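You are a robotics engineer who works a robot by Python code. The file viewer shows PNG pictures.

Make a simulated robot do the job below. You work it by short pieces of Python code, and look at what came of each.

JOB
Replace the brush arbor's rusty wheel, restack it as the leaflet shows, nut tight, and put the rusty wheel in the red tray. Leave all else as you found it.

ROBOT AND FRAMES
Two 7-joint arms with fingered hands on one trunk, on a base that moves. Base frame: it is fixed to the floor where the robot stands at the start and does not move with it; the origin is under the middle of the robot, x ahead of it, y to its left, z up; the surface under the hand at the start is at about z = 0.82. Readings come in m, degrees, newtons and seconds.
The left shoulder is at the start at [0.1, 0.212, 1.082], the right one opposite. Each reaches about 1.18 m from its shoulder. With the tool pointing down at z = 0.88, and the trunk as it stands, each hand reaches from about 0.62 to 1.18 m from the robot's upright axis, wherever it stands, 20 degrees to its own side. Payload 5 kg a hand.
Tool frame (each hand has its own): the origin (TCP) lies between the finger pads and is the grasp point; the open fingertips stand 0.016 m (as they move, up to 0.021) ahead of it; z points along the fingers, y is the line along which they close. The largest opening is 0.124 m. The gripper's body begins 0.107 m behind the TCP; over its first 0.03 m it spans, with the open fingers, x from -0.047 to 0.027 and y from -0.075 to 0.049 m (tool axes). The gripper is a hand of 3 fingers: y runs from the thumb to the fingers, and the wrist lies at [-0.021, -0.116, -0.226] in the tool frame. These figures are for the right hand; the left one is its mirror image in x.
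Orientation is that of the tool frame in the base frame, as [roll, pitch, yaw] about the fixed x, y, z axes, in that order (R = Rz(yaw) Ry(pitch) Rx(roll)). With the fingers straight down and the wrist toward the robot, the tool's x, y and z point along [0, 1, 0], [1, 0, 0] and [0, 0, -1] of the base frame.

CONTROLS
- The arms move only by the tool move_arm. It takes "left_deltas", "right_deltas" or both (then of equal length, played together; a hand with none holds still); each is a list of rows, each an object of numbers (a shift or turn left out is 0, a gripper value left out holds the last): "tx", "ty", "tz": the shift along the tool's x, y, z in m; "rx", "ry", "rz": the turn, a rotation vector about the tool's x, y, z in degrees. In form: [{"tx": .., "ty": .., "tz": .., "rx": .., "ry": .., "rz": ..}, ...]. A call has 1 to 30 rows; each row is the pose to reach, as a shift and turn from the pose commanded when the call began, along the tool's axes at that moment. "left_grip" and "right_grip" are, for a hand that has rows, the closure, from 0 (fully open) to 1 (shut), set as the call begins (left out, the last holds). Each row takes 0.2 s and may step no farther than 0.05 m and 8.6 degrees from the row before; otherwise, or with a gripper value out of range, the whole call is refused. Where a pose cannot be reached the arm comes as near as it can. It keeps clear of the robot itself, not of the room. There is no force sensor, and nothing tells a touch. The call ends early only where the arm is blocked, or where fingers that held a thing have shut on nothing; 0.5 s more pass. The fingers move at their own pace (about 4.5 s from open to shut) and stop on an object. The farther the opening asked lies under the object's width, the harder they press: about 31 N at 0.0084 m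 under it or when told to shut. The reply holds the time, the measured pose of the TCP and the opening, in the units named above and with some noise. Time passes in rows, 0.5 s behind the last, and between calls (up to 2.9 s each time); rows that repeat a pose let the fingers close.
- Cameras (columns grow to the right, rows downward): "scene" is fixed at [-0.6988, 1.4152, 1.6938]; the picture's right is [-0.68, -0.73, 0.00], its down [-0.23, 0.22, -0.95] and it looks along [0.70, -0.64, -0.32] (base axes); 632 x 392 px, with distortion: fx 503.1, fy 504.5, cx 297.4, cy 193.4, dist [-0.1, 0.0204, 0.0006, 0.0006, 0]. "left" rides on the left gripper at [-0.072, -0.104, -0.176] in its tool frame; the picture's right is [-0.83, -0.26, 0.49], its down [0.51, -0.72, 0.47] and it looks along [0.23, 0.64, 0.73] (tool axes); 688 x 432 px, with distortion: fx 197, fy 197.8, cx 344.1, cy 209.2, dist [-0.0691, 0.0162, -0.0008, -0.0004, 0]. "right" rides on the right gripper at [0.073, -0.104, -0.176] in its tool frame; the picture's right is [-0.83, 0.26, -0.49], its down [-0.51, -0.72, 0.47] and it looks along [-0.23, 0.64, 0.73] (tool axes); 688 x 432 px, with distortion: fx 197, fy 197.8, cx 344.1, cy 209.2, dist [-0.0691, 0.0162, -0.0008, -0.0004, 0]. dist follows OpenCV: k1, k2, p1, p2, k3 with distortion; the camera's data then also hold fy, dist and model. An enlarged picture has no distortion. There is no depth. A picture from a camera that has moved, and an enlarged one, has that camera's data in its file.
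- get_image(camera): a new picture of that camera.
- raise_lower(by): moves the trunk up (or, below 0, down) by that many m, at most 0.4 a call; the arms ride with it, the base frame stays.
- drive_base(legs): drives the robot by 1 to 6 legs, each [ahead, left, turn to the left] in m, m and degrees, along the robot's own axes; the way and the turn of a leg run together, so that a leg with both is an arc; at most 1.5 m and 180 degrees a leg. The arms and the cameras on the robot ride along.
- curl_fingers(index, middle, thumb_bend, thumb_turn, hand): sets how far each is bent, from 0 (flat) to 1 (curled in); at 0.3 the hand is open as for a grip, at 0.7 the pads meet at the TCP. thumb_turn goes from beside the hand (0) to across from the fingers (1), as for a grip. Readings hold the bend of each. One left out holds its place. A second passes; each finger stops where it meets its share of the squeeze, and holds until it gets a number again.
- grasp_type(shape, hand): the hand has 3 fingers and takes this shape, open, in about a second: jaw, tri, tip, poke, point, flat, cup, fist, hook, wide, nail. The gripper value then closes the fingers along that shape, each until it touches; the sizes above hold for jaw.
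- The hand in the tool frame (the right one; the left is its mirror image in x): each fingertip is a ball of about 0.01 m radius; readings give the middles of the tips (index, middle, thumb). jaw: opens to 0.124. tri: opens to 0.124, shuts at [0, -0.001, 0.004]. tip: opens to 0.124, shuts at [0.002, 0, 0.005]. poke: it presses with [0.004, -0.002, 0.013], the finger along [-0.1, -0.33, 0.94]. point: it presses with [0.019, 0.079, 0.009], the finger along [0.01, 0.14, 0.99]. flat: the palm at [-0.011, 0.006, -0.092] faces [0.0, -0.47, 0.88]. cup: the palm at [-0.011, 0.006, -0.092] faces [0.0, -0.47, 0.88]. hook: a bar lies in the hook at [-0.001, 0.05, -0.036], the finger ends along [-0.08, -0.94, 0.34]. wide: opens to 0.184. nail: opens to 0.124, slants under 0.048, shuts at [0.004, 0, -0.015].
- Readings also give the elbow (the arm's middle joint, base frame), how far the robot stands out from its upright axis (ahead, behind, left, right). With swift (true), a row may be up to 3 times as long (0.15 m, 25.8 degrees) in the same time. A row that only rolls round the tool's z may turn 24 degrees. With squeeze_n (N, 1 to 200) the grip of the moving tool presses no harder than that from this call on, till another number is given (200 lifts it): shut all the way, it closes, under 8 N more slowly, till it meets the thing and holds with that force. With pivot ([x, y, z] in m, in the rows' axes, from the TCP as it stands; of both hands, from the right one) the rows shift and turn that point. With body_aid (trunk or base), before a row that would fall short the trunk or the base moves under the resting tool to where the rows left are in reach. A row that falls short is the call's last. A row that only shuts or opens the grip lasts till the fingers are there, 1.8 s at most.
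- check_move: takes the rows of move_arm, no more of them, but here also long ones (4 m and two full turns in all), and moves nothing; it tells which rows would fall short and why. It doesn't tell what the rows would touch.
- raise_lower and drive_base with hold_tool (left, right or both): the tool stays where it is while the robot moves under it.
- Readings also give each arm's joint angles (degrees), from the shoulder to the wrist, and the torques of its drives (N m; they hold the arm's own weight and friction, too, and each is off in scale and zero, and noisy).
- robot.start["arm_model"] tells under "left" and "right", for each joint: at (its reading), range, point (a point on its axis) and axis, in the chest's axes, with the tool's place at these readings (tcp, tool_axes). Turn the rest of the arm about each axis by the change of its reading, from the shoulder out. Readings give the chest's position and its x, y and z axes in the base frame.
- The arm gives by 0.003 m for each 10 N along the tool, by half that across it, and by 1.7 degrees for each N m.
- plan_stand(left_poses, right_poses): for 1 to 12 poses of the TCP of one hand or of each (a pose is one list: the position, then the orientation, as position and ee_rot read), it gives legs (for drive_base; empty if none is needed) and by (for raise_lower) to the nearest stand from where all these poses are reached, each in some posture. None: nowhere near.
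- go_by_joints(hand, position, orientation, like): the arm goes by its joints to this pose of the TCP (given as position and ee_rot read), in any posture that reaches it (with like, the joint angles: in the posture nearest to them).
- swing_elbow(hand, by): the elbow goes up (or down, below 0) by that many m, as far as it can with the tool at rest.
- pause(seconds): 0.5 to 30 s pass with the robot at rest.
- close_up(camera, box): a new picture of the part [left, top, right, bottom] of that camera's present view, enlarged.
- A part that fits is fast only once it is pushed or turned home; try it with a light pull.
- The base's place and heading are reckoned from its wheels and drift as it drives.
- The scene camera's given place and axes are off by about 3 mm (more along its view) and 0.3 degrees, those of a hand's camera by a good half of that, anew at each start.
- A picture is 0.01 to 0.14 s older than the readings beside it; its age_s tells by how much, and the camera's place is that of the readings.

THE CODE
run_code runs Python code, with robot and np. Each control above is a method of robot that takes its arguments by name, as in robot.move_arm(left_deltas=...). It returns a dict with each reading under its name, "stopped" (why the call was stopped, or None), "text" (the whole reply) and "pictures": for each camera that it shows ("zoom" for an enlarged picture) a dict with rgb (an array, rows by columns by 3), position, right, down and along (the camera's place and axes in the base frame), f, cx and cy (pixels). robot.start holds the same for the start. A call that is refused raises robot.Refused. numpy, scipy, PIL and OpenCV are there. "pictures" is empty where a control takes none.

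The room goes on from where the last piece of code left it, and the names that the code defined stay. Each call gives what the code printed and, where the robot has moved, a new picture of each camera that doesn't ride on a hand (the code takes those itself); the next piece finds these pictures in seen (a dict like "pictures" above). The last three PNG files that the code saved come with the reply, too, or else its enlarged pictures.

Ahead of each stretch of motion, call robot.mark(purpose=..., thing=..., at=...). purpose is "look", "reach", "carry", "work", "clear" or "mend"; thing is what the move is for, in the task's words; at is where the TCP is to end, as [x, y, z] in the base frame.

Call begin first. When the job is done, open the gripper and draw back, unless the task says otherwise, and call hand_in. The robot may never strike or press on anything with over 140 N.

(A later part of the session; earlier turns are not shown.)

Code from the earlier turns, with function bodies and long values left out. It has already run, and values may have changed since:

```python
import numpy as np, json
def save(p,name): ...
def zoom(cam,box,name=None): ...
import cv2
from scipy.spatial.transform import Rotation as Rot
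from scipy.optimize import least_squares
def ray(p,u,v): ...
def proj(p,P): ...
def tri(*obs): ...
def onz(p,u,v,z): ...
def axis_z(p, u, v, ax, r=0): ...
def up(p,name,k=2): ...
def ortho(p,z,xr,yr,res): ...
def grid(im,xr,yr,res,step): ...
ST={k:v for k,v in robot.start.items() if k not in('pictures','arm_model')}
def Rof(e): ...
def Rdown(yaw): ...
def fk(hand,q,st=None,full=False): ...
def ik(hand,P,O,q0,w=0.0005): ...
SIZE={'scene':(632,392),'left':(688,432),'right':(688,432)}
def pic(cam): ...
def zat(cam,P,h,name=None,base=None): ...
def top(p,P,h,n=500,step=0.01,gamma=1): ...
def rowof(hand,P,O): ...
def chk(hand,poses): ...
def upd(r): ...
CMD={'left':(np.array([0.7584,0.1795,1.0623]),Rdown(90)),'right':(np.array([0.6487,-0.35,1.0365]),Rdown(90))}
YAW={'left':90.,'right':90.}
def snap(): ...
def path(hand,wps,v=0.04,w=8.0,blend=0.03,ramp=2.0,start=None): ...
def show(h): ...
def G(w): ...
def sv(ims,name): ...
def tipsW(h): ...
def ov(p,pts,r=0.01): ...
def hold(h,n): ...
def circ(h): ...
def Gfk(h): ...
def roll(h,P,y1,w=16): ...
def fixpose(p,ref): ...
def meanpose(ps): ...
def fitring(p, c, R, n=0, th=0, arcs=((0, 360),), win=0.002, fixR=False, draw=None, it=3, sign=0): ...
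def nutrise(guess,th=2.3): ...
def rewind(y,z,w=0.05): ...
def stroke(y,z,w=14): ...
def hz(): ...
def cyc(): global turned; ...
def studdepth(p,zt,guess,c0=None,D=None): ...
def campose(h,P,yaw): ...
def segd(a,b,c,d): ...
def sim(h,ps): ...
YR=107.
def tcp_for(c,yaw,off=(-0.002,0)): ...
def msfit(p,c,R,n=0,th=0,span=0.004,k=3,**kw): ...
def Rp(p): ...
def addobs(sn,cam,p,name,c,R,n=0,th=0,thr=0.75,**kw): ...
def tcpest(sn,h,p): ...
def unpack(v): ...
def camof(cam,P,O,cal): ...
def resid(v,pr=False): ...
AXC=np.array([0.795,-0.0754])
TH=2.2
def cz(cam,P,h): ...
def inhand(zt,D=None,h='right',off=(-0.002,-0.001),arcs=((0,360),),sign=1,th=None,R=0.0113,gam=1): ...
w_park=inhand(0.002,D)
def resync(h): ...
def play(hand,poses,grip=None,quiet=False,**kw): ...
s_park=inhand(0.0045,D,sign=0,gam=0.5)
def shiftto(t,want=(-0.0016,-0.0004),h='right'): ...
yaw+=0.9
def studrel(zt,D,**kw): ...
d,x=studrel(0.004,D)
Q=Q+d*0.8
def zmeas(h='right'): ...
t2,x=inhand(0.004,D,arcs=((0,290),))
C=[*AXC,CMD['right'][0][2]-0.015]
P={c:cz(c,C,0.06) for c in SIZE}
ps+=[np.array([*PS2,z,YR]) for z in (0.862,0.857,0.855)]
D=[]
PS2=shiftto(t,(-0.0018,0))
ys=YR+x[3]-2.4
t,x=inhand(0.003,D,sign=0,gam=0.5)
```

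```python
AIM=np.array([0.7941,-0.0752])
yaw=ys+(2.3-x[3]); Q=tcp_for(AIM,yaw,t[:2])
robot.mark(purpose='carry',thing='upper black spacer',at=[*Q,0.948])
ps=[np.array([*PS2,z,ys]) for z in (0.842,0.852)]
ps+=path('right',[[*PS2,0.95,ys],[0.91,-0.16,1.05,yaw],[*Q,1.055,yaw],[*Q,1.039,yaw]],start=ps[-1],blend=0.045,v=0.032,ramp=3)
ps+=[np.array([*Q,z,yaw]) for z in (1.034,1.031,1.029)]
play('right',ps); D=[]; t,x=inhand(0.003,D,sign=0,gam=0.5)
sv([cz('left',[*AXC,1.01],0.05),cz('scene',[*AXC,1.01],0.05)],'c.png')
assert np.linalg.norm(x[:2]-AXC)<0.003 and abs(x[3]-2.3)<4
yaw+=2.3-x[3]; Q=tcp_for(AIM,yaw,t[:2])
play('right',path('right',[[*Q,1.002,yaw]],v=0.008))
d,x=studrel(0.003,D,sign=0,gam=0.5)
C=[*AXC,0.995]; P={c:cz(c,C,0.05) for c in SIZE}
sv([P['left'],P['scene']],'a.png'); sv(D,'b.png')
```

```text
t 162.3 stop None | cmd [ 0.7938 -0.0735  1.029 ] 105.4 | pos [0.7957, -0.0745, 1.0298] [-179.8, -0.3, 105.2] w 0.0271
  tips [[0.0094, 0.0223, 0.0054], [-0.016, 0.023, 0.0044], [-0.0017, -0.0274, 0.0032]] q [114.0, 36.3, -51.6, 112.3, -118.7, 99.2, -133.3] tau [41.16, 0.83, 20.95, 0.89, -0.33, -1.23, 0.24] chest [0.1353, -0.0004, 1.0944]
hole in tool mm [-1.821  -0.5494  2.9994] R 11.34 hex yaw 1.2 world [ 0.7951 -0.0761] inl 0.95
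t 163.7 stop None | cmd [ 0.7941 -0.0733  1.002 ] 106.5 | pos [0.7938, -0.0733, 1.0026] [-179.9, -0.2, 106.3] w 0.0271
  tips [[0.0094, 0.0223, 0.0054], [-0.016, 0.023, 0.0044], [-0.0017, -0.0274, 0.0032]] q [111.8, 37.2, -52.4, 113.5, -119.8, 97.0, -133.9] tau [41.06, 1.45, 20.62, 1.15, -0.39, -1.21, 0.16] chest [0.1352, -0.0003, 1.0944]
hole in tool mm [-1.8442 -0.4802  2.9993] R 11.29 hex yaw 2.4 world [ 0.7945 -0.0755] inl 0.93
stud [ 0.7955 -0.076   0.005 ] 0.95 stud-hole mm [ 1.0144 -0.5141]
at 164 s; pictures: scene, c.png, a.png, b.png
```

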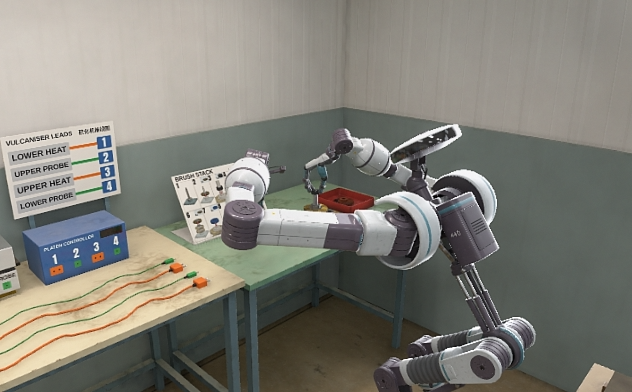

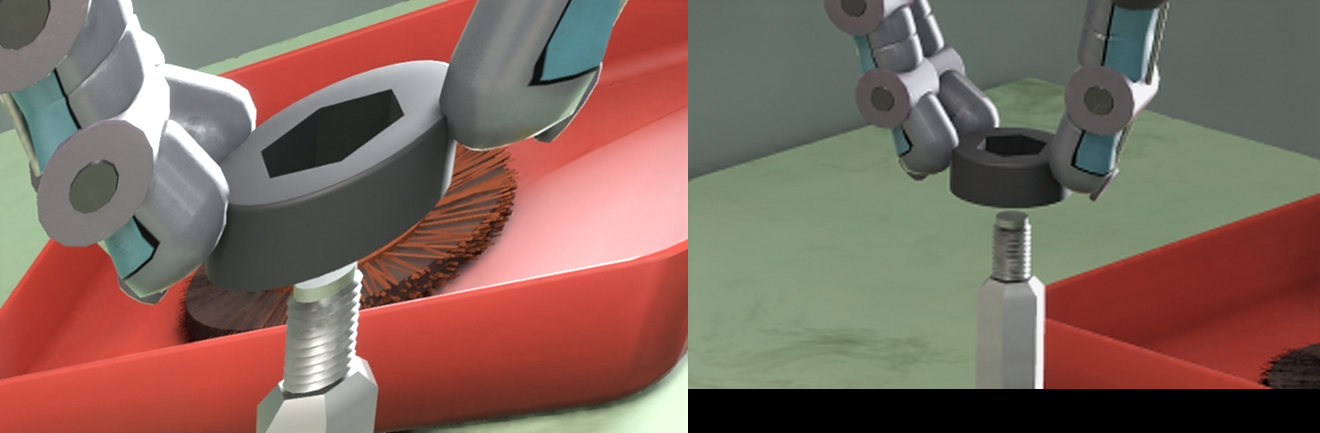

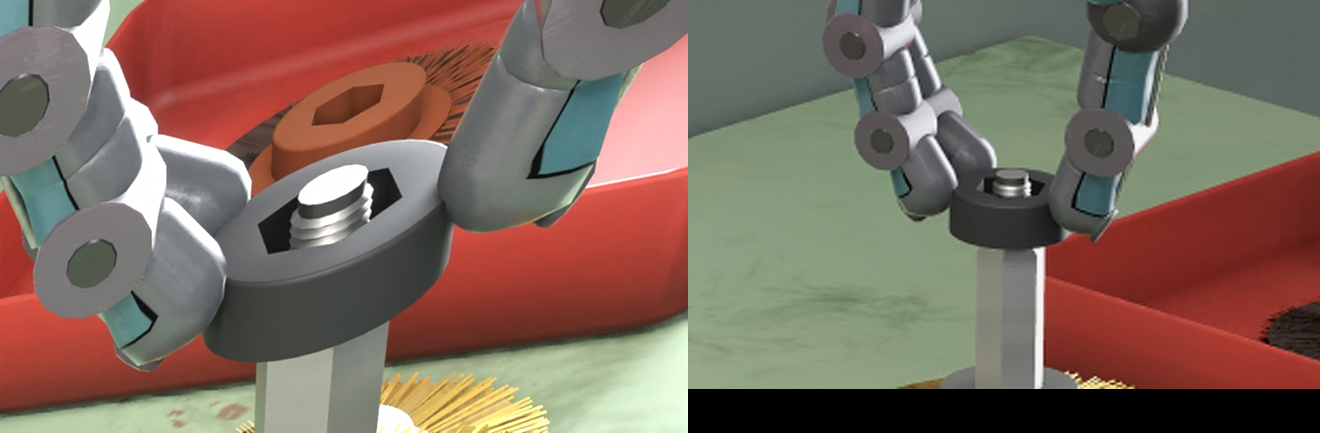

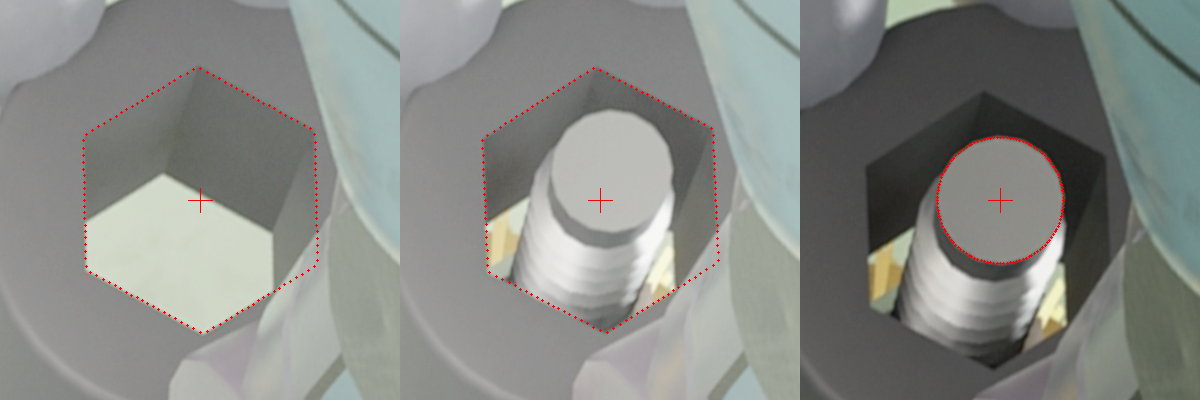

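```python
Q=Q+d*0.2
play('right',[np.array([*Q,z,yaw]) for z in (0.999,0.996,0.993,0.989,0.985)]); print('z',zmeas())
D=[]; t2,x=inhand(0.003,D,arcs=((0,290),),sign=0,gam=0.5)
if zmeas()<0.988 and np.linalg.norm(t2-t)<0.0015:
    play('right',path('right',[[*Q,0.9478,yaw]],v=0.009,ramp=3)); print('z',zmeas())
C=[*AXC,0.9452]; P={c:cz(c,C,0.05) for c in SIZE}
sv([P['left'],P['scene']],'a.png'); sv([P['right']]+D,'b.png')
```

```text
t 165.0 stop None | cmd [ 0.7943 -0.0734  0.985 ] 106.5 | pos [0.7945, -0.0734, 0.9857] [-179.8, -0.2, 106.3] w 0.0271
  tips [[0.0094, 0.0223, 0.0054], [-0.016, 0.023, 0.0044], [-0.0017, -0.0274, 0.0032]] q [110.4, 37.7, -53.0, 114.1, -120.8, 95.8, -133.6] tau [40.54, 2.43, 21.51, 1.14, -0.57, -1.06, 0.04] chest [0.1352, -0.0003, 1.0944]
z 0.9857362829706737
hole in tool mm [-1.7004 -0.5248  2.9993] R 11.21 hex yaw 2.4 world [ 0.7943 -0.0753] inl 0.8
t 166.6 stop None | cmd [ 0.7943 -0.0734  0.9478] 106.5 | pos [0.7948, -0.0727, 0.9489] [-179.9, -0.2, 106.3] w 0.028
  tips [[0.0089, 0.0227, 0.0053], [-0.0149, 0.0216, 0.0047], [0.0004, -0.0262, 0.0041]] q [107.7, 38.7, -54.4, 115.2, -123.2, 93.3, -133.3] tau [36.64, 1.71, 18.2, 1.73, -0.19, -0.84, 0.22] chest [0.1349, -0.0003, 1.0945]
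z 0.950128682117571
at 167 s; pictures: scene, a.png, b.png
```

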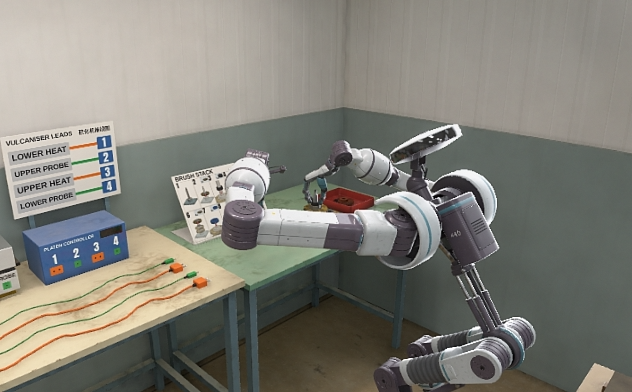

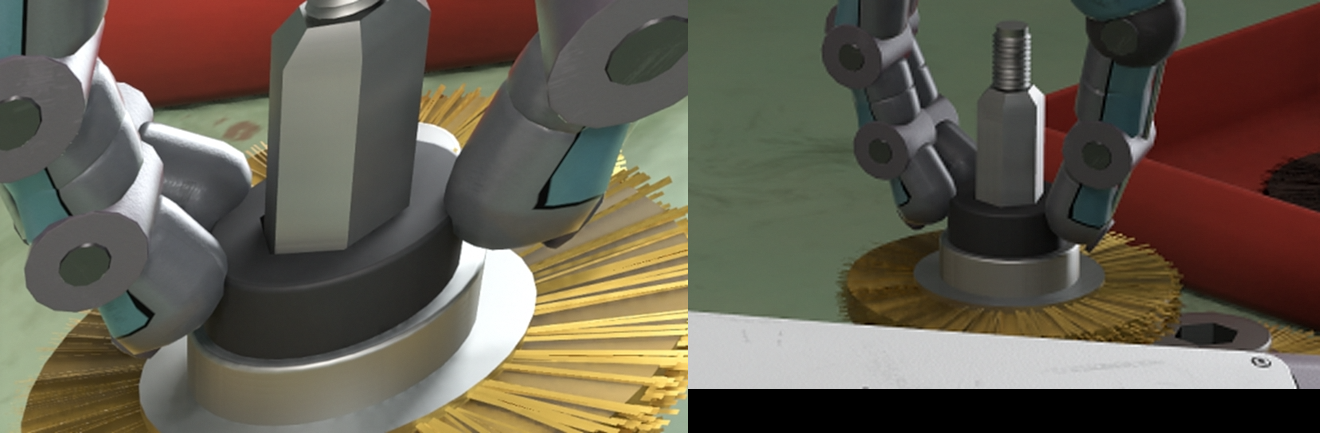

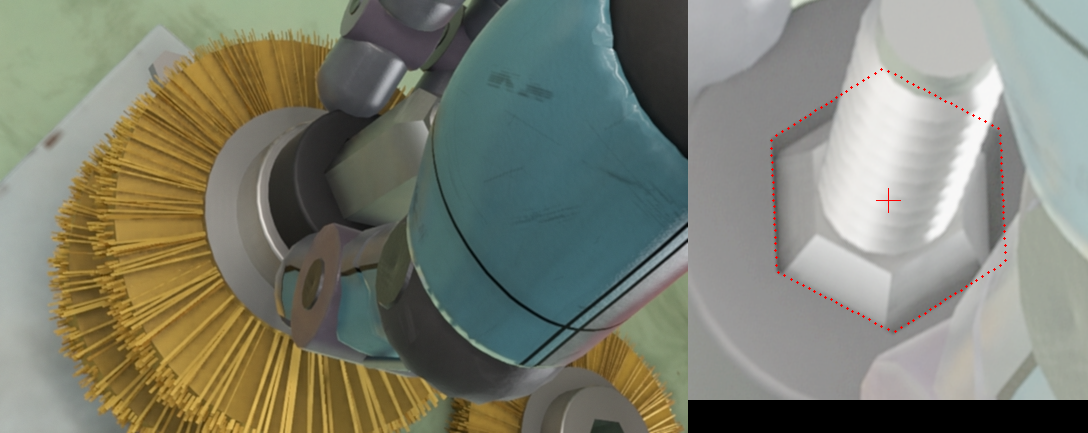

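```python
robot.mark(purpose='clear',thing='upper black spacer',at=[*Q,1.04])
play('right',[np.array([*Q,z,yaw]) for z in (0.949,0.95,0.951,0.953,0.957)],grip=G(0.061))
PW2=tcp_for(w_park[1][:2]+[0.001,0],YR,(-0.0016,-0.0004))
robot.mark(purpose='reach',thing='top wheel',at=[*PW2,0.85])
ps=path('right',[[*Q,1.06,YR],[0.838,-0.205,1.03,YR],[*PW2,0.95,YR],[*PW2,0.885,YR]],blend=0.04,v=0.035,ramp=3)
ps+=[np.array([*PW2,z,YR]) for z in (0.877,0.872,0.869)]
play('right',ps); print('fk',Gfk('right'))
D=[]; t,x=inhand(0.023,D)
assert np.linalg.norm(t[:2])<0.007
PW2=tcp_for(x[:2]-[0.0005,0],YR,(-0.0016,-0.0004)); ys=YR+x[3]-2.4
play('right',path('right',[[*PW2,0.8495,ys]],v=0.007)); print('z',zmeas())
play('right',hold('right',1),grip=1.0,squeeze_n=20); print(circ('right'),'z',zmeas())
t,x=inhand(0.004,D)
assert 0.029<ST['right_width']<0.037 and np.linalg.norm(t[:2])<0.005
AIM=np.array([0.7942,-0.0754])
yaw=ys+(2.3-x[3]); Q=tcp_for(AIM,yaw,t[:2])
robot.mark(purpose='carry',thing='top wheel',at=[*Q,0.975])
ps=[np.array([*PW2,z,ys]) for z in (0.854,0.863)]
ps+=path('right',[[*PW2,0.99,ys],[0.835,-0.19,1.06,yaw],[*Q,1.065,yaw],[*Q,1.05,yaw]],start=ps[-1],blend=0.04,v=0.03,ramp=3)
ps+=[np.array([*Q,z,yaw]) for z in (1.046,1.043,1.041)]
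play('right',ps); print('fk',Gfk('right'))
t,x=inhand(0.004,D)
C=[*AXC,1.015]; P={c:cz(c,C,0.06) for c in SIZE}
sv([P['left'],P['scene']],'a.png'); sv(D,'b.png')
```

```text
t 168.1 stop None | cmd [ 0.7943 -0.0734  0.957 ] 106.5 | pos [0.7942, -0.0739, 0.9575] [-179.9, -0.1, 106.3] w 0.0578
  tips [[0.009, 0.0402, 0.0052], [-0.0152, 0.0402, 0.0056], [-0.0002, -0.0408, 0.0042]] q [108.4, 38.5, -54.2, 115.0, -122.6, 93.8, -133.3] tau [39.22, 1.63, 21.04, 0.89, -0.26, -1.05, 0.14] chest [0.1352, -0.0003, 1.0944]
t 171.5 stop None | cmd [ 0.8453 -0.2245  0.869 ] 107.0 | pos [0.8441, -0.2245, 0.869] [-179.8, -0.2, 106.8] w 0.0581
  tips [[0.009, 0.0402, 0.0052], [-0.0152, 0.0402, 0.0056], [-0.0002, -0.0408, 0.0042]] q [97.5, 51.6, -50.2, 108.7, -121.0, 78.7, -149.6] tau [37.33, 7.48, 23.13, 2.55, -0.08, -1.41, 0.23] chest [0.1345, -0.0004, 1.0933]
fk [ 0.8458 -0.2259  0.8691]
hole in tool mm [-4.1188  2.8278 22.9834] R 11.38 hex yaw 2.7 world [ 0.8491 -0.2279] inl 0.78
t 172.6 stop None | cmd [ 0.8486 -0.2263  0.8495] 107.3 | pos [0.8497, -0.2264, 0.8501] [179.9, 0.2, 107.4] w 0.0581
  tips [[0.009, 0.0402, 0.0052], [-0.0152, 0.0402, 0.0056], [-0.0002, -0.0408, 0.0042]] q [96.2, 51.7, -50.8, 108.3, -122.1, 76.9, -150.3] tau [36.62, 7.91, 22.26, 3.54, -0.08, -1.23, 0.16] chest [0.1344, -0.0004, 1.0933]
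z 0.8504302784439032
t 174.6 stop None | cmd [ 0.8486 -0.2263  0.8495] 107.3 | pos [0.8495, -0.2262, 0.8501] [-179.9, 0.2, 107.2] w 0.0345
  tips [[0.0087, 0.0269, 0.0055], [-0.015, 0.025, 0.0055], [0.0002, -0.0296, 0.0025]] q [96.2, 51.7, -50.8, 108.4, -122.2, 76.9, -150.2] tau [37.12, 7.51, 20.97, 3.76, -0.01, -1.1, 0.18] chest [0.1344, -0.0003, 1.0933]
(array([-0.001 , -0.0005]), np.float64(0.029099940832852934)) z 0.8506164757478792
hole in tool mm [0.5848 0.5467 3.9872] R 11.31 hex yaw 2.3 world [ 0.8496 -0.2258] inl 1.0
t 178.7 stop None | cmd [ 0.7939 -0.0761  1.041 ] 107.2 | pos [0.7937, -0.0756, 1.0398] [180.0, -0.3, 107.3] w 0.0343
  tips [[0.0079, 0.0263, 0.0049], [-0.0157, 0.0243, 0.0041], [0.0002, -0.0296, 0.0025]] q [115.0, 36.6, -51.0, 111.9, -116.9, 98.5, -135.3] tau [43.76, 0.43, 23.77, 0.5, -0.41, -1.52, 0.22] chest [0.1348, -0.0004, 1.0936]
fk [ 0.7943 -0.0759  1.0422]
hole in tool mm [0.3085 0.2823 4.0108] R 11.31 hex yaw 2.5 world [ 0.7941 -0.076 ] inl 0.99
at 179 s; pictures: scene, a.png, b.png
```

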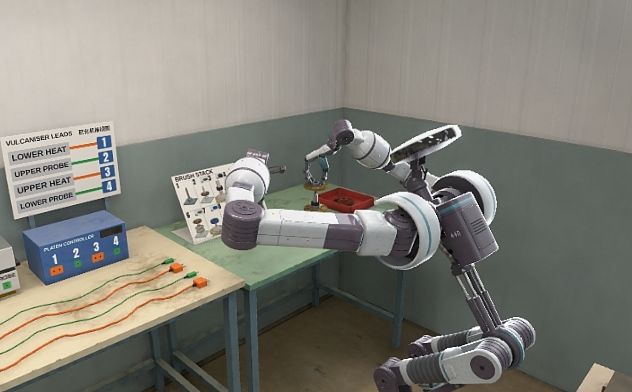

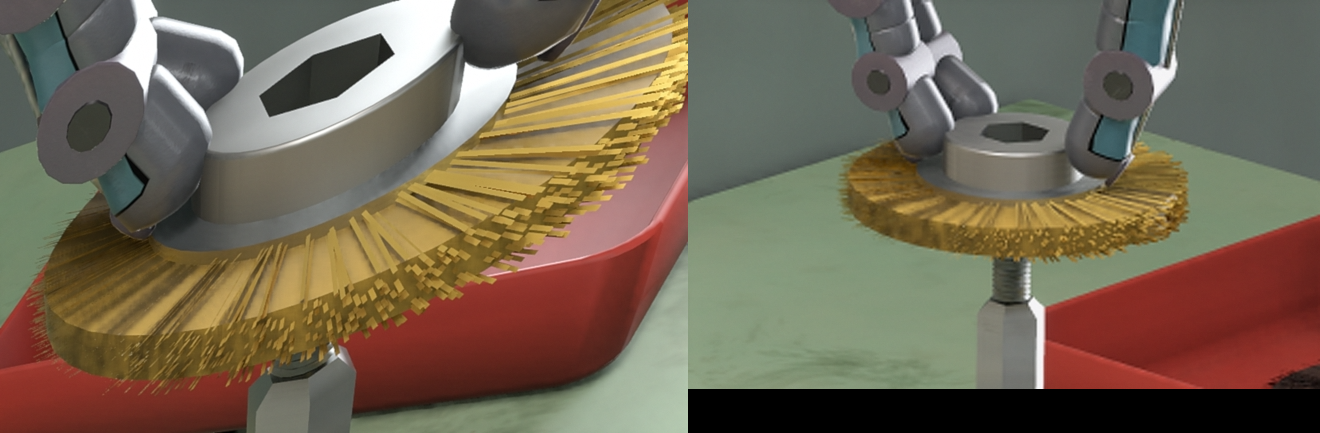

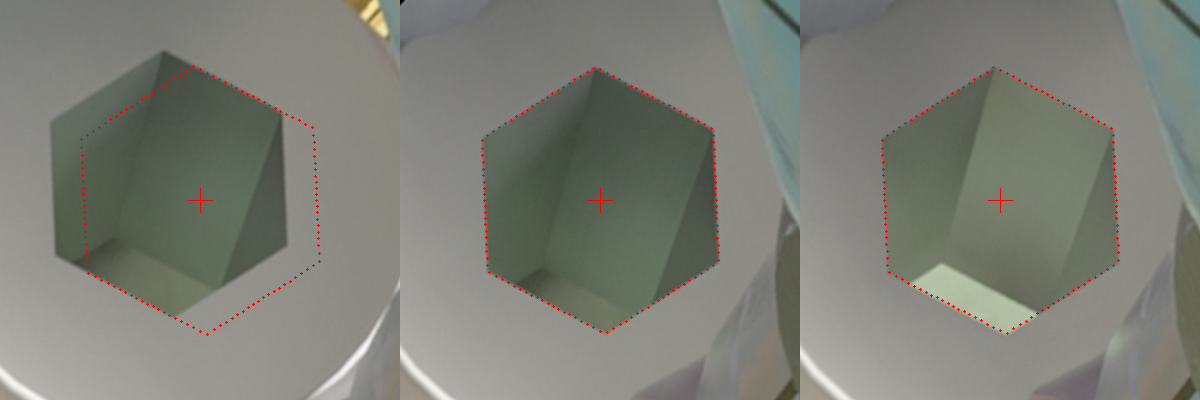

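```python
Q=tcp_for([0.7947,-0.0754],yaw,t[:2])
play('right',path('right',[[*Q,1.012,yaw]],v=0.008))
D=[]; d,x=studrel(0.004,D)
assert np.linalg.norm(d)<0.0025 and abs(x[3]-2.3)<1.5
Q=Q+d*0.6
play('right',[np.array([*Q,z,yaw]) for z in (1.009,1.006,1.003,0.999,0.995)]); print('z',zmeas())
t2,x=inhand(0.004,D,arcs=((0,290),),off=t[:2])
if zmeas()<0.998 and np.linalg.norm(t2-t)<0.0015:
    play('right',path('right',[[*Q,0.9742,yaw]],v=0.007,ramp=2)); print('z',zmeas())
C=[*AXC,0.9715]; P={c:cz(c,C,0.05) for c in SIZE}
sv([P['left'],P['scene']],'a.png'); sv(D,'b.png')
```

```text
t 180.0 stop None | cmd [ 0.7945 -0.0758  1.012 ] 107.2 | pos [0.7951, -0.0772, 1.0119] [180.0, -0.3, 107.3] w 0.0343
  tips [[0.0079, 0.0263, 0.0049], [-0.0157, 0.0243, 0.0041], [0.0002, -0.0296, 0.0025]] q [112.7, 37.5, -52.0, 113.2, -118.6, 96.6, -134.9] tau [42.43, 0.84, 23.22, 1.23, -0.47, -1.54, 0.22] chest [0.1347, -0.0003, 1.0936]
hole in tool mm [0.3266 0.2494 4.0114] R 11.32 hex yaw 2.5 world [ 0.7954 -0.0761] inl 0.97
stud [ 0.7957 -0.0761  0.005 ] 1.0 stud-hole mm [0.3226 0.0618]
t 181.3 stop None | cmd [ 0.7947 -0.0757  0.995 ] 107.2 | pos [0.7953, -0.0742, 0.995] [-179.9, -0.3, 107.3] w 0.0343
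  tips [[0.0079, 0.0263, 0.0049], [-0.0157, 0.0243, 0.0041], [0.0002, -0.0296, 0.0025]] q [111.3, 38.0, -52.7, 113.8, -119.6, 95.5, -134.7] tau [41.94, 1.37, 22.7, 1.16, -0.72, -1.8, 0.3] chest [0.1346, -0.0004, 1.0936]
z 0.9951543434812165
hole in tool mm [0.3598 0.146  4.0001] R 11.29 hex yaw 2.6 world [ 0.7951 -0.0754] inl 0.92
t 182.3 stop None | cmd [ 0.7947 -0.0757  0.9742] 107.2 | pos [0.7946, -0.0757, 0.9769] [180.0, -0.2, 107.3] w 0.0344
  tips [[0.0079, 0.0263, 0.0049], [-0.0157, 0.0243, 0.0041], [0.0002, -0.0296, 0.0025]] q [109.8, 38.6, -53.4, 114.5, -120.9, 94.2, -134.5] tau [39.31, 2.37, 19.46, 0.97, -0.34, -1.16, 0.23] chest [0.1345, -0.0004, 1.0937]
z 0.9768090161543486
at 182 s; pictures: scene, a.png, b.png
```

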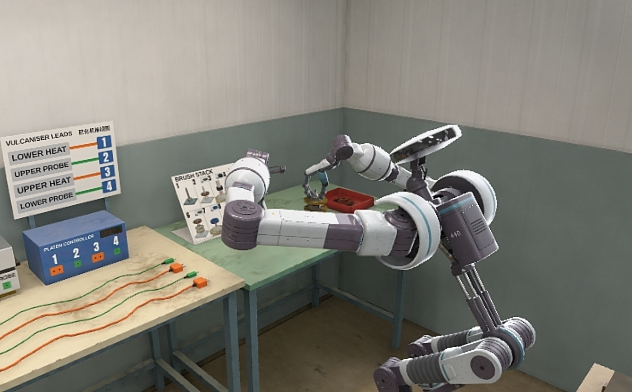

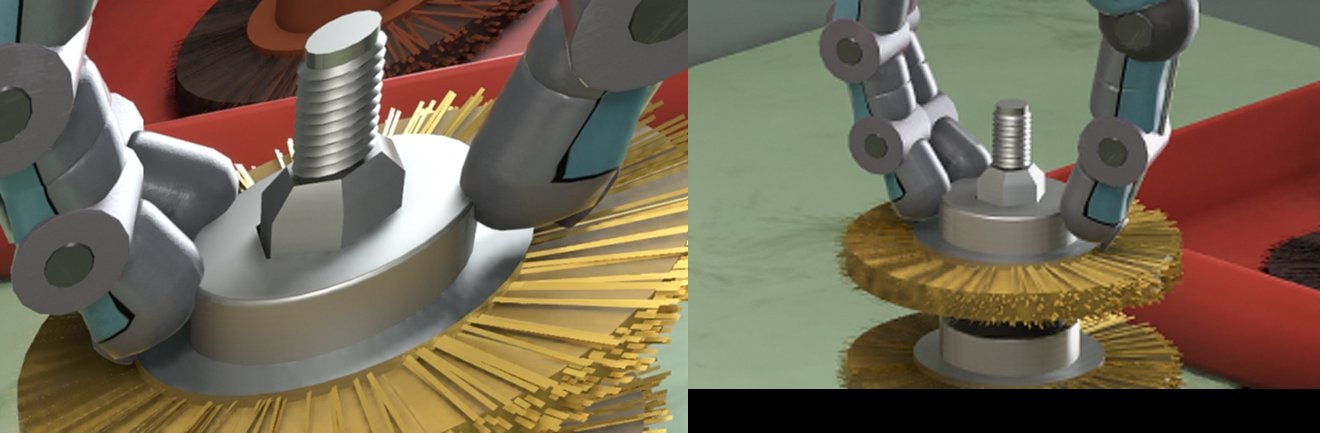

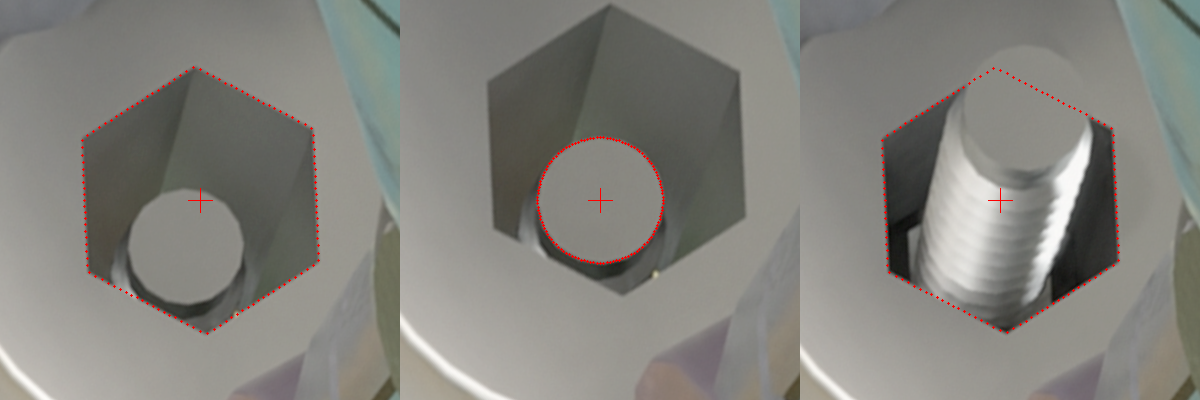

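```python
def inhand(zt,D=None,h='right',off=(-0.0015,0),arcs=((0,360),),sign=1,th=None,R=0.0113,gam=1,span=0.002,k=3):
    P0,O0=CMD[h]; c=P0+O0@np.array([*off,zt]); p=cz(h,c,0.03); c=p['tcp']+p['O']@np.array([*off,zt])
    if gam!=1: p['rgb']=(255*(p['rgb']/255.)**gam).astype(np.uint8)
    x,i=msfit(p,c,R,6,(TH+YAW[h]-YR) if th is None else th,span=span,k=k,win=0.002,sign=sign,draw=D,arcs=arcs)
    t=p['O'].T@(np.array([x[0],x[1],c[2]])-p['tcp']); print('hole in tool mm',t*1000,'R',round(x[2]*1000,2),'hex yaw',round(x[3],1),'world',x[:2],'inl',i); return t,x
robot.mark(purpose='clear',thing='top wheel',at=[*Q,1.04])
play('right',[np.array([*Q,z,yaw]) for z in (0.9765,0.9775,0.9785,0.9805,0.985)],grip=G(0.076))
PB2=tcp_for([0.7109,-0.228],YR,(-0.0018,0))
robot.mark(purpose='reach',thing='blue collar',at=[*PB2,0.837])
ps=path('right',[[*Q,1.055,YR],[0.722,-0.207,1.03,YR],[*PB2,0.93,YR],[*PB2,0.87,YR]],blend=0.04,v=0.035,ramp=3)
ps+=[np.array([*PB2,z,YR]) for z in (0.862,0.857,0.854)]
play('right',ps); print('fk',Gfk('right'))
D=[]; t,x=inhand(0.022,D,span=0.004,k=5)
assert np.linalg.norm(t[:2])<0.007
PB2=tcp_for(x[:2]-[0.0005,0],YR,(-0.0018,0)); ys=YR+x[3]-2.4
play('right',path('right',[[*PB2,0.8364,ys]],v=0.007)); print('z',zmeas())
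play('right',hold('right',1),grip=1.0,squeeze_n=16); print(circ('right'),'z',zmeas())
t,x=inhand(0.005,D)
sv([cz('left',[*PB2,0.83],0.06)]+D,'b.png')
```

```text
t 183.8 stop None | cmd [ 0.7947 -0.0757  0.985 ] 107.2 | pos [0.795, -0.0777, 0.9853] [180.0, -0.3, 107.3] w 0.0722
  tips [[0.0087, 0.0472, 0.0054], [-0.0156, 0.0457, 0.0052], [-0.0011, -0.0477, 0.0042]] q [109.9, 38.1, -52.3, 114.3, -120.6, 95.1, -134.9] tau [41.12, 1.15, 20.64, 1.04, -0.28, -1.08, 0.16] chest [0.1355, 0.0001, 1.0923]
t 187.3 stop None | cmd [ 0.7104 -0.2263  0.854 ] 107.0 | pos [0.7119, -0.2275, 0.8522] [179.9, -0.1, 107.2] w 0.0747
  tips [[0.0087, 0.0472, 0.0054], [-0.0158, 0.0474, 0.0041], [0.0004, -0.0486, 0.0044]] q [89.2, 63.2, -47.0, 129.1, -121.1, 78.4, -139.6] tau [28.42, 11.29, 21.15, 2.35, -0.23, -1.23, 0.2] chest [0.1355, 0.0002, 1.0922]
fk [ 0.7117 -0.2276  0.8519]
hole in tool mm [-1.285   0.0192 22.0002] R 11.37 hex yaw 2.9 world [ 0.7117 -0.2284] inl 0.99
t 188.4 stop None | cmd [ 0.7107 -0.2267  0.8364] 107.5 | pos [0.7121, -0.2278, 0.8373] [-179.9, 0.1, 107.3] w 0.0747
  tips [[0.0087, 0.0472, 0.0054], [-0.0158, 0.0474, 0.0041], [0.0004, -0.0486, 0.0044]] q [87.7, 63.3, -47.6, 129.0, -122.7, 77.0, -139.5] tau [28.06, 12.01, 21.6, 2.66, -0.25, -1.29, 0.16] chest [0.1355, 0.0001, 1.0922]
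z 0.8366163012727108
t 190.5 stop None | cmd [ 0.7107 -0.2267  0.8364] 107.5 | pos [0.7119, -0.2277, 0.8377] [-179.9, 0.1, 107.2] w 0.0461
  tips [[0.0092, 0.0297, 0.0041], [-0.0167, 0.0295, 0.0045], [0.0001, -0.0382, 0.0031]] q [87.7, 63.3, -47.6, 129.0, -122.7, 77.0, -139.4] tau [28.96, 10.29, 20.76, 1.96, -0.19, -1.04, 0.0] chest [0.1355, 0.0002, 1.0922]
(array([-0.0035, -0.0032]), np.float64(0.035226005568584975)) z 0.8368764804133355
hole in tool mm [-1.0533 -1.9981  5.0014] R 11.29 hex yaw 3.2 world [ 0.7099 -0.2292] inl 0.98
at 191 s; pictures: scene, b.png
```

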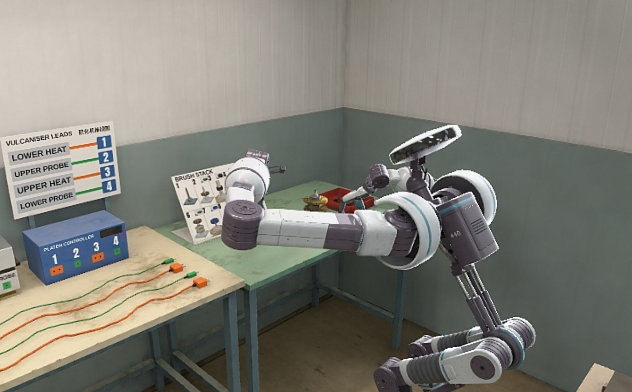

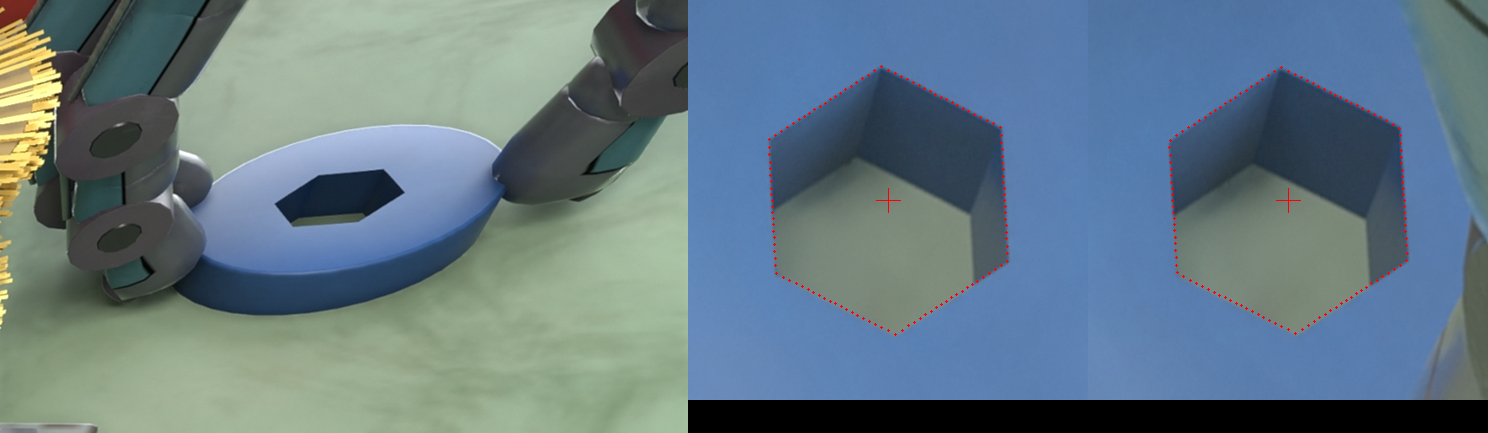

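```python
robot.mark(purpose='carry',thing='blue collar',at=[*AXC,0.988])
play('right',[np.array([*PB2,z,ys]) for z in (0.84,0.846,0.852)])
D=[]; t2,x=inhand(0.005,D,off=t[:2])
sv([cz('left',[*PB2,0.84],0.06)]+D,'c.png')
assert np.linalg.norm(t2-t)<0.003 and ST['right_width']>0.042 and abs(x[2]-0.0113)<0.0002
t=t2; yaw=ys+(2.3-x[3]); Q=tcp_for(AIM,yaw,t[:2])
ps=path('right',[[*PB2,0.97,ys],[0.73,-0.19,1.045,yaw],[*Q,1.052,yaw],[*Q,1.037,yaw]],blend=0.04,v=0.028,ramp=3)
ps+=[np.array([*Q,z,yaw]) for z in (1.032,1.029,1.027)]
play('right',ps); t,x=inhand(0.005,D,off=t[:2])
sv([cz('left',[*AXC,1.01],0.05),cz('scene',[*AXC,1.01],0.05)],'a.png'); sv(D,'b.png')
```

```text
t 191.4 stop None | cmd [ 0.7107 -0.2267  0.852 ] 107.5 | pos [0.7118, -0.2276, 0.8514] [180.0, 0.1, 107.2] w 0.0445
  tips [[0.0081, 0.0301, 0.0048], [-0.0167, 0.0295, 0.0045], [-0.0009, -0.0388, 0.0037]] q [89.0, 63.1, -46.9, 129.0, -121.3, 78.3, -139.6] tau [30.07, 10.58, 22.13, 2.0, -0.28, -1.26, 0.28] chest [0.1356, 0.0002, 1.0923]
hole in tool mm [-1.214  -2.4483  4.9999] R 11.32 hex yaw 3.4 world [ 0.7097 -0.2295] inl 0.98
t 195.3 stop None | cmd [ 0.7962 -0.0735  1.027 ] 106.4 | pos [0.7947, -0.0736, 1.0271] [179.9, -0.2, 106.8] w 0.0445
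  tips [[0.0081, 0.0301, 0.0048], [-0.0167, 0.0295, 0.0045], [-0.0009, -0.0388, 0.0037]] q [114.0, 36.6, -51.6, 112.3, -118.2, 98.0, -134.7] tau [41.77, 0.57, 22.72, 0.95, -0.37, -1.52, 0.24] chest [0.1357, -0.0, 1.0922]
hole in tool mm [-1.2665 -2.5231  4.9997] R 11.38 hex yaw 2.6 world [ 0.7939 -0.0757] inl 0.9
at 195 s; pictures: scene, c.png, a.png, b.png
```

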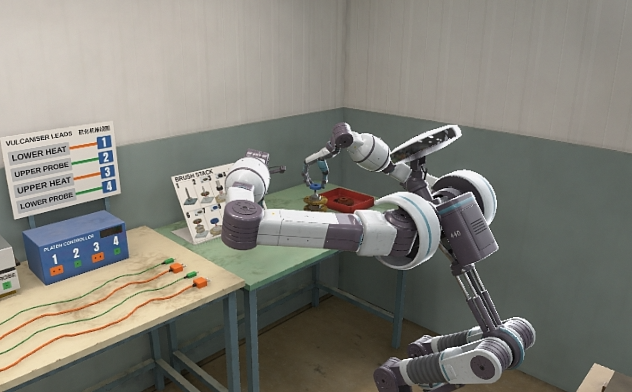

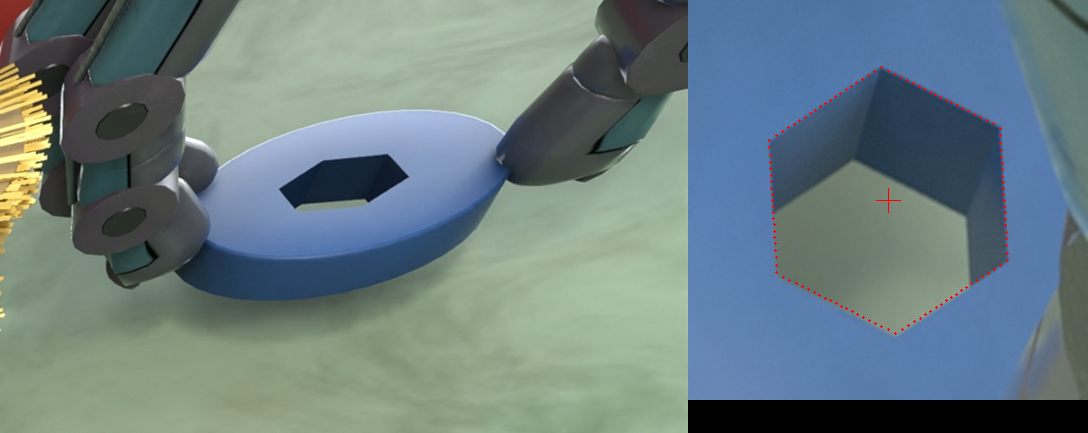

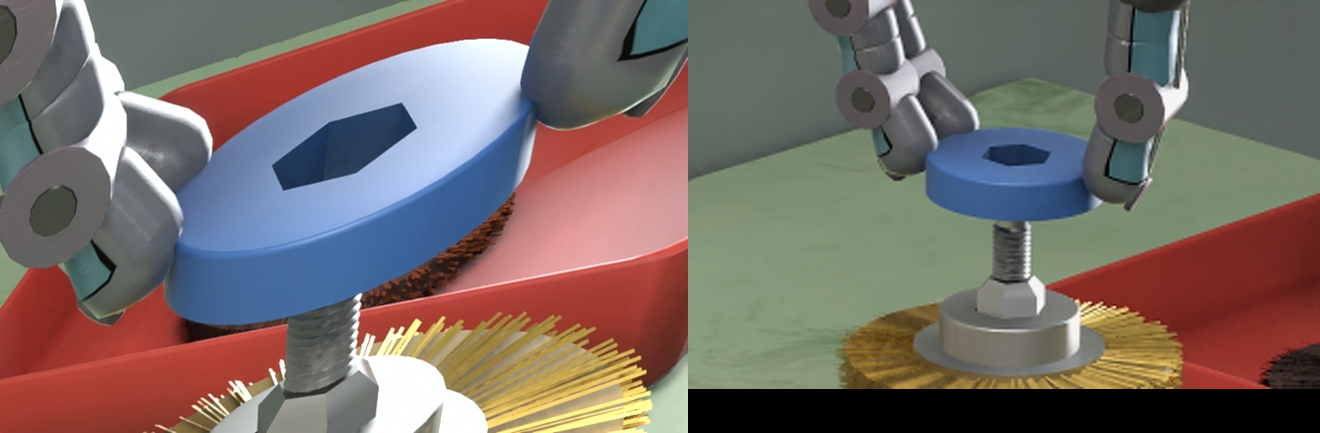

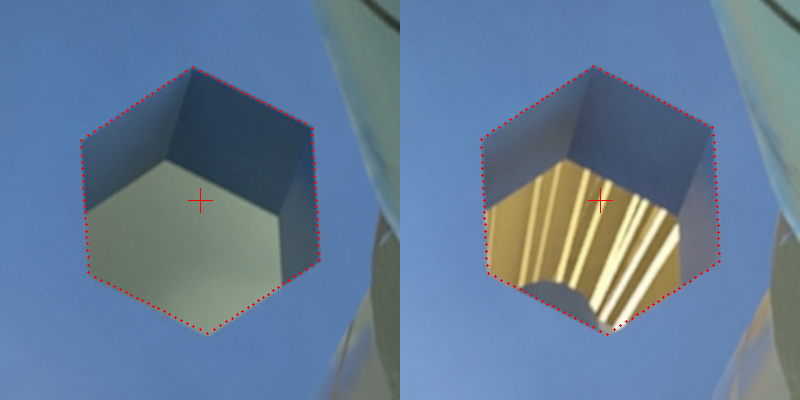

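```python
Q=Q+[0.0009,0.0005]; yaw-=0.3
play('right',path('right',[[*Q,1.001,yaw]],v=0.008))
D=[]; d,x=studrel(0.005,D,off=t[:2],arcs=((0,290),))
assert np.linalg.norm(d)<0.0025 and abs(x[3]-2.3)<1.5
Q=Q+d*0.5
play('right',[np.array([*Q,z,yaw]) for z in (0.998,0.995,0.992,0.989,0.987)]); print('z',zmeas())
t2,x=inhand(0.005,D,arcs=((0,290),),off=t[:2])
C=[*AXC,0.9835]; P={c:cz(c,C,0.05) for c in SIZE}
sv([P['left'],P['scene']],'a.png'); sv(D,'b.png')
# the nut in the left hand
sv([cz('left',CMD['left'][0],0.035),cz('right',CMD['left'][0],0.04)],'c.png')
```

```text
t 196.8 stop None | cmd [ 0.7971 -0.073   1.001 ] 106.1 | pos [0.7976, -0.073, 1.0011] [179.9, 0.0, 106.4] w 0.0443
  tips [[0.0081, 0.0301, 0.0048], [-0.0149, 0.0291, 0.0047], [-0.0009, -0.0388, 0.0037]] q [112.0, 37.3, -52.7, 113.2, -120.0, 96.4, -134.0] tau [42.71, 1.46, 21.83, 0.57, -0.42, -1.46, 0.18] chest [0.1356, 0.0002, 1.0922]
hole in tool mm [-1.1463 -2.4758  5.0001] R 11.34 hex yaw 2.6 world [ 0.7958 -0.0755] inl 0.94
stud [ 0.7953 -0.0751  0.005 ] 0.96 stud-hole mm [-0.5232  0.484 ]
t 198.0 stop None | cmd [ 0.7968 -0.0728  0.987 ] 106.1 | pos [0.7974, -0.073, 0.9891] [-179.9, -0.1, 106.2] w 0.0443
  tips [[0.0081, 0.0301, 0.0048], [-0.0149, 0.0291, 0.0047], [-0.0009, -0.0388, 0.0037]] q [111.0, 37.7, -53.2, 113.7, -120.8, 95.6, -133.8] tau [38.94, 0.97, 19.26, 1.21, -0.1, -0.83, 0.14] chest [0.135, 0.0002, 1.0923]
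z 0.9887995873527137
hole in tool mm [-1.2984 -2.2533  5.0001] R 11.35 hex yaw 2.8 world [ 0.7956 -0.0752] inl 0.94
at 198 s; pictures: scene, a.png, b.png, c.png
```

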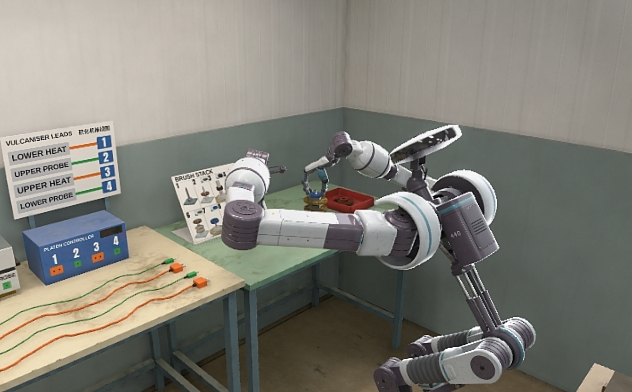

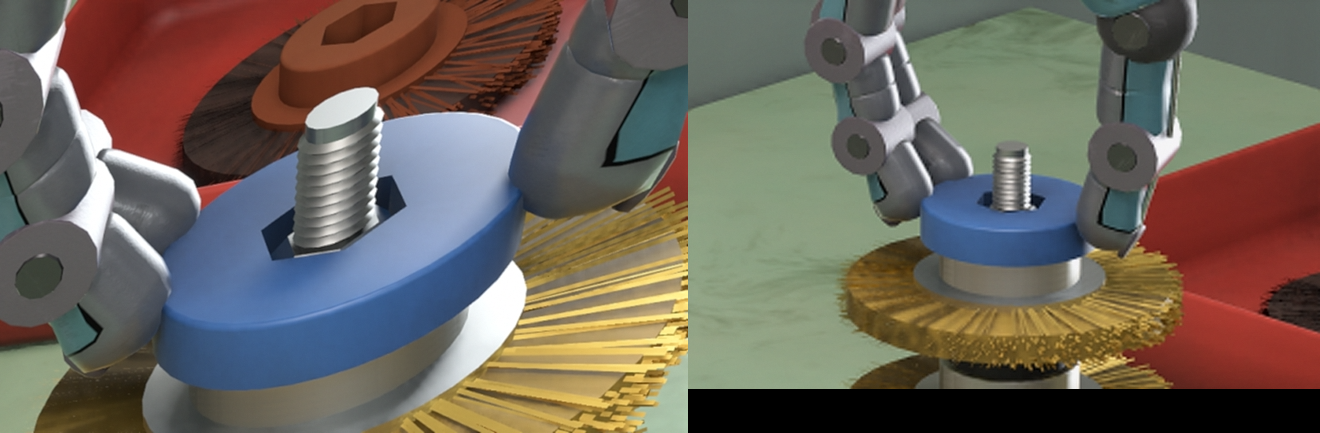

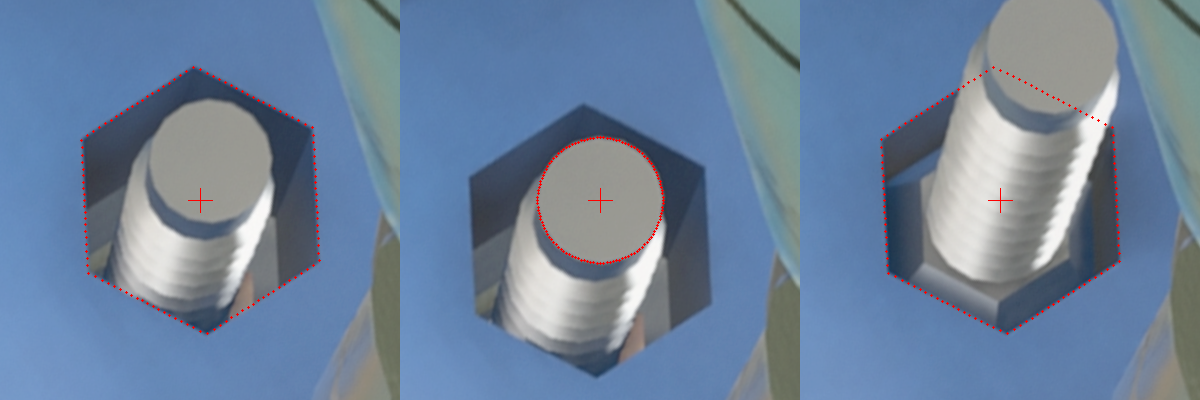

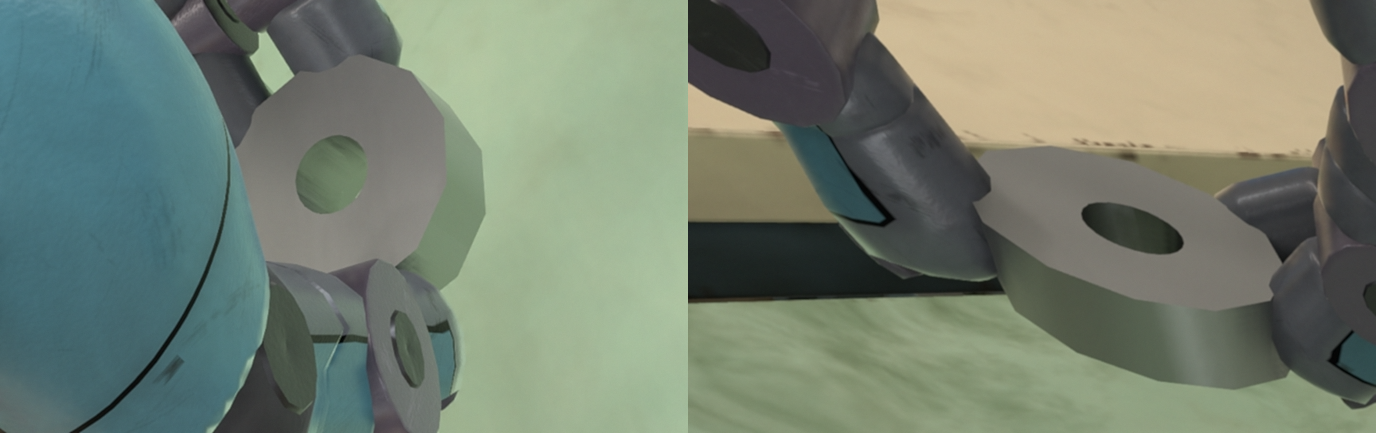

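```python
NL=cz('left',CMD['left'][0],0.035); NR=cz('right',CMD['left'][0],0.04)
def nutpts(v,Pt,Ot):
    c=Pt+Ot@v[:3]; M=Ot@Rot.from_rotvec([v[3],v[4],0],degrees=True).as_matrix()@Rof([0,0,v[5]])
    a=np.radians(np.arange(12)*30); ring=np.stack([np.cos(a),np.sin(a),0*a],1)
    return c,M,c+0.02*ring@M.T,c+(0.02*ring+[0,0,v[6]])@M.T
topL=np.array([(357,55),(413,70),(443,117),(445,180),(418,240),(255,107)],float); botL=np.array([(483,150),(485,213),(458,272)],float)
def f(v):
    c,M,T_,B_=nutpts(v,NL['tcp'],NL['O']); r=list(proj(NL,c)[0]-[332,174.5])
    for obs,mod in((topL,T_),(botL,B_)):
        pm=proj(NL,mod)
        for o in obs: d=pm-o; r+=list(d[np.argmin((d**2).sum(1))])
    return np.r_[r,(v[6]-0.0145)/0.0005]
best=min((least_squares(f,[0,0,-0.003,0,0,a,0.0145],x_scale=[1e-3]*3+[1,1,1,1e-3]) for a in(0,10,20)),key=lambda s:s.cost)
print(best.x,best.cost); VN=best.x
def drawnut(p,v,Pt,Ot):
    c,M,T_,B_=nutpts(v,Pt,Ot); im=p['rgb'].copy()
    for q in np.vstack([proj(p,T_),proj(p,B_),proj(p,c)]): cv2.circle(im,(int(round(q[0])),int(round(q[1]))),2,(255,0,0),-1)
    return im
sv([drawnut(NL,VN,NL['tcp'],NL['O']),drawnut(NR,VN,NL['tcp'],NL['O'])],'a.png')
RW=[0.77,-0.4,0.99,100]
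robot.mark(purpose='clear',thing='blue collar',at=RW[:3])
play('right',[np.array([*Q,z,yaw]) for z in (0.9885,0.9895,0.9905,0.993,0.998)],grip=G(0.09),quiet=True)
play('right',path('right',[[*Q,1.055,yaw],[0.785,-0.22,1.04,104],RW],blend=0.04,v=0.035,ramp=2.5),grip=0.0)
sv([pic('right'),cz('right',[*AXC,0.995],0.04)],'b.png')
```

```text
[-0.0008  0.0046  0.0007  0.2509  1.7942 31.3163  0.015 ] 24.965748719074277
t 202.6 stop None | cmd [ 0.77 -0.4   0.99] 100.0 | pos [0.7704, -0.3989, 0.9899] [179.9, -0.3, 100.3] w 0.1218
  tips [[0.0092, 0.0705, 0.0039], [-0.0158, 0.0709, 0.005], [0.0003, -0.0734, 0.0015]] q [98.3, 70.7, -38.9, 111.9, -105.3, 82.1, -155.4] tau [28.72, 10.88, 21.78, 0.19, -0.08, -1.32, 0.15] chest [0.1351, 0.0007, 1.0929]
at 203 s; pictures: scene, a.png, b.png
```

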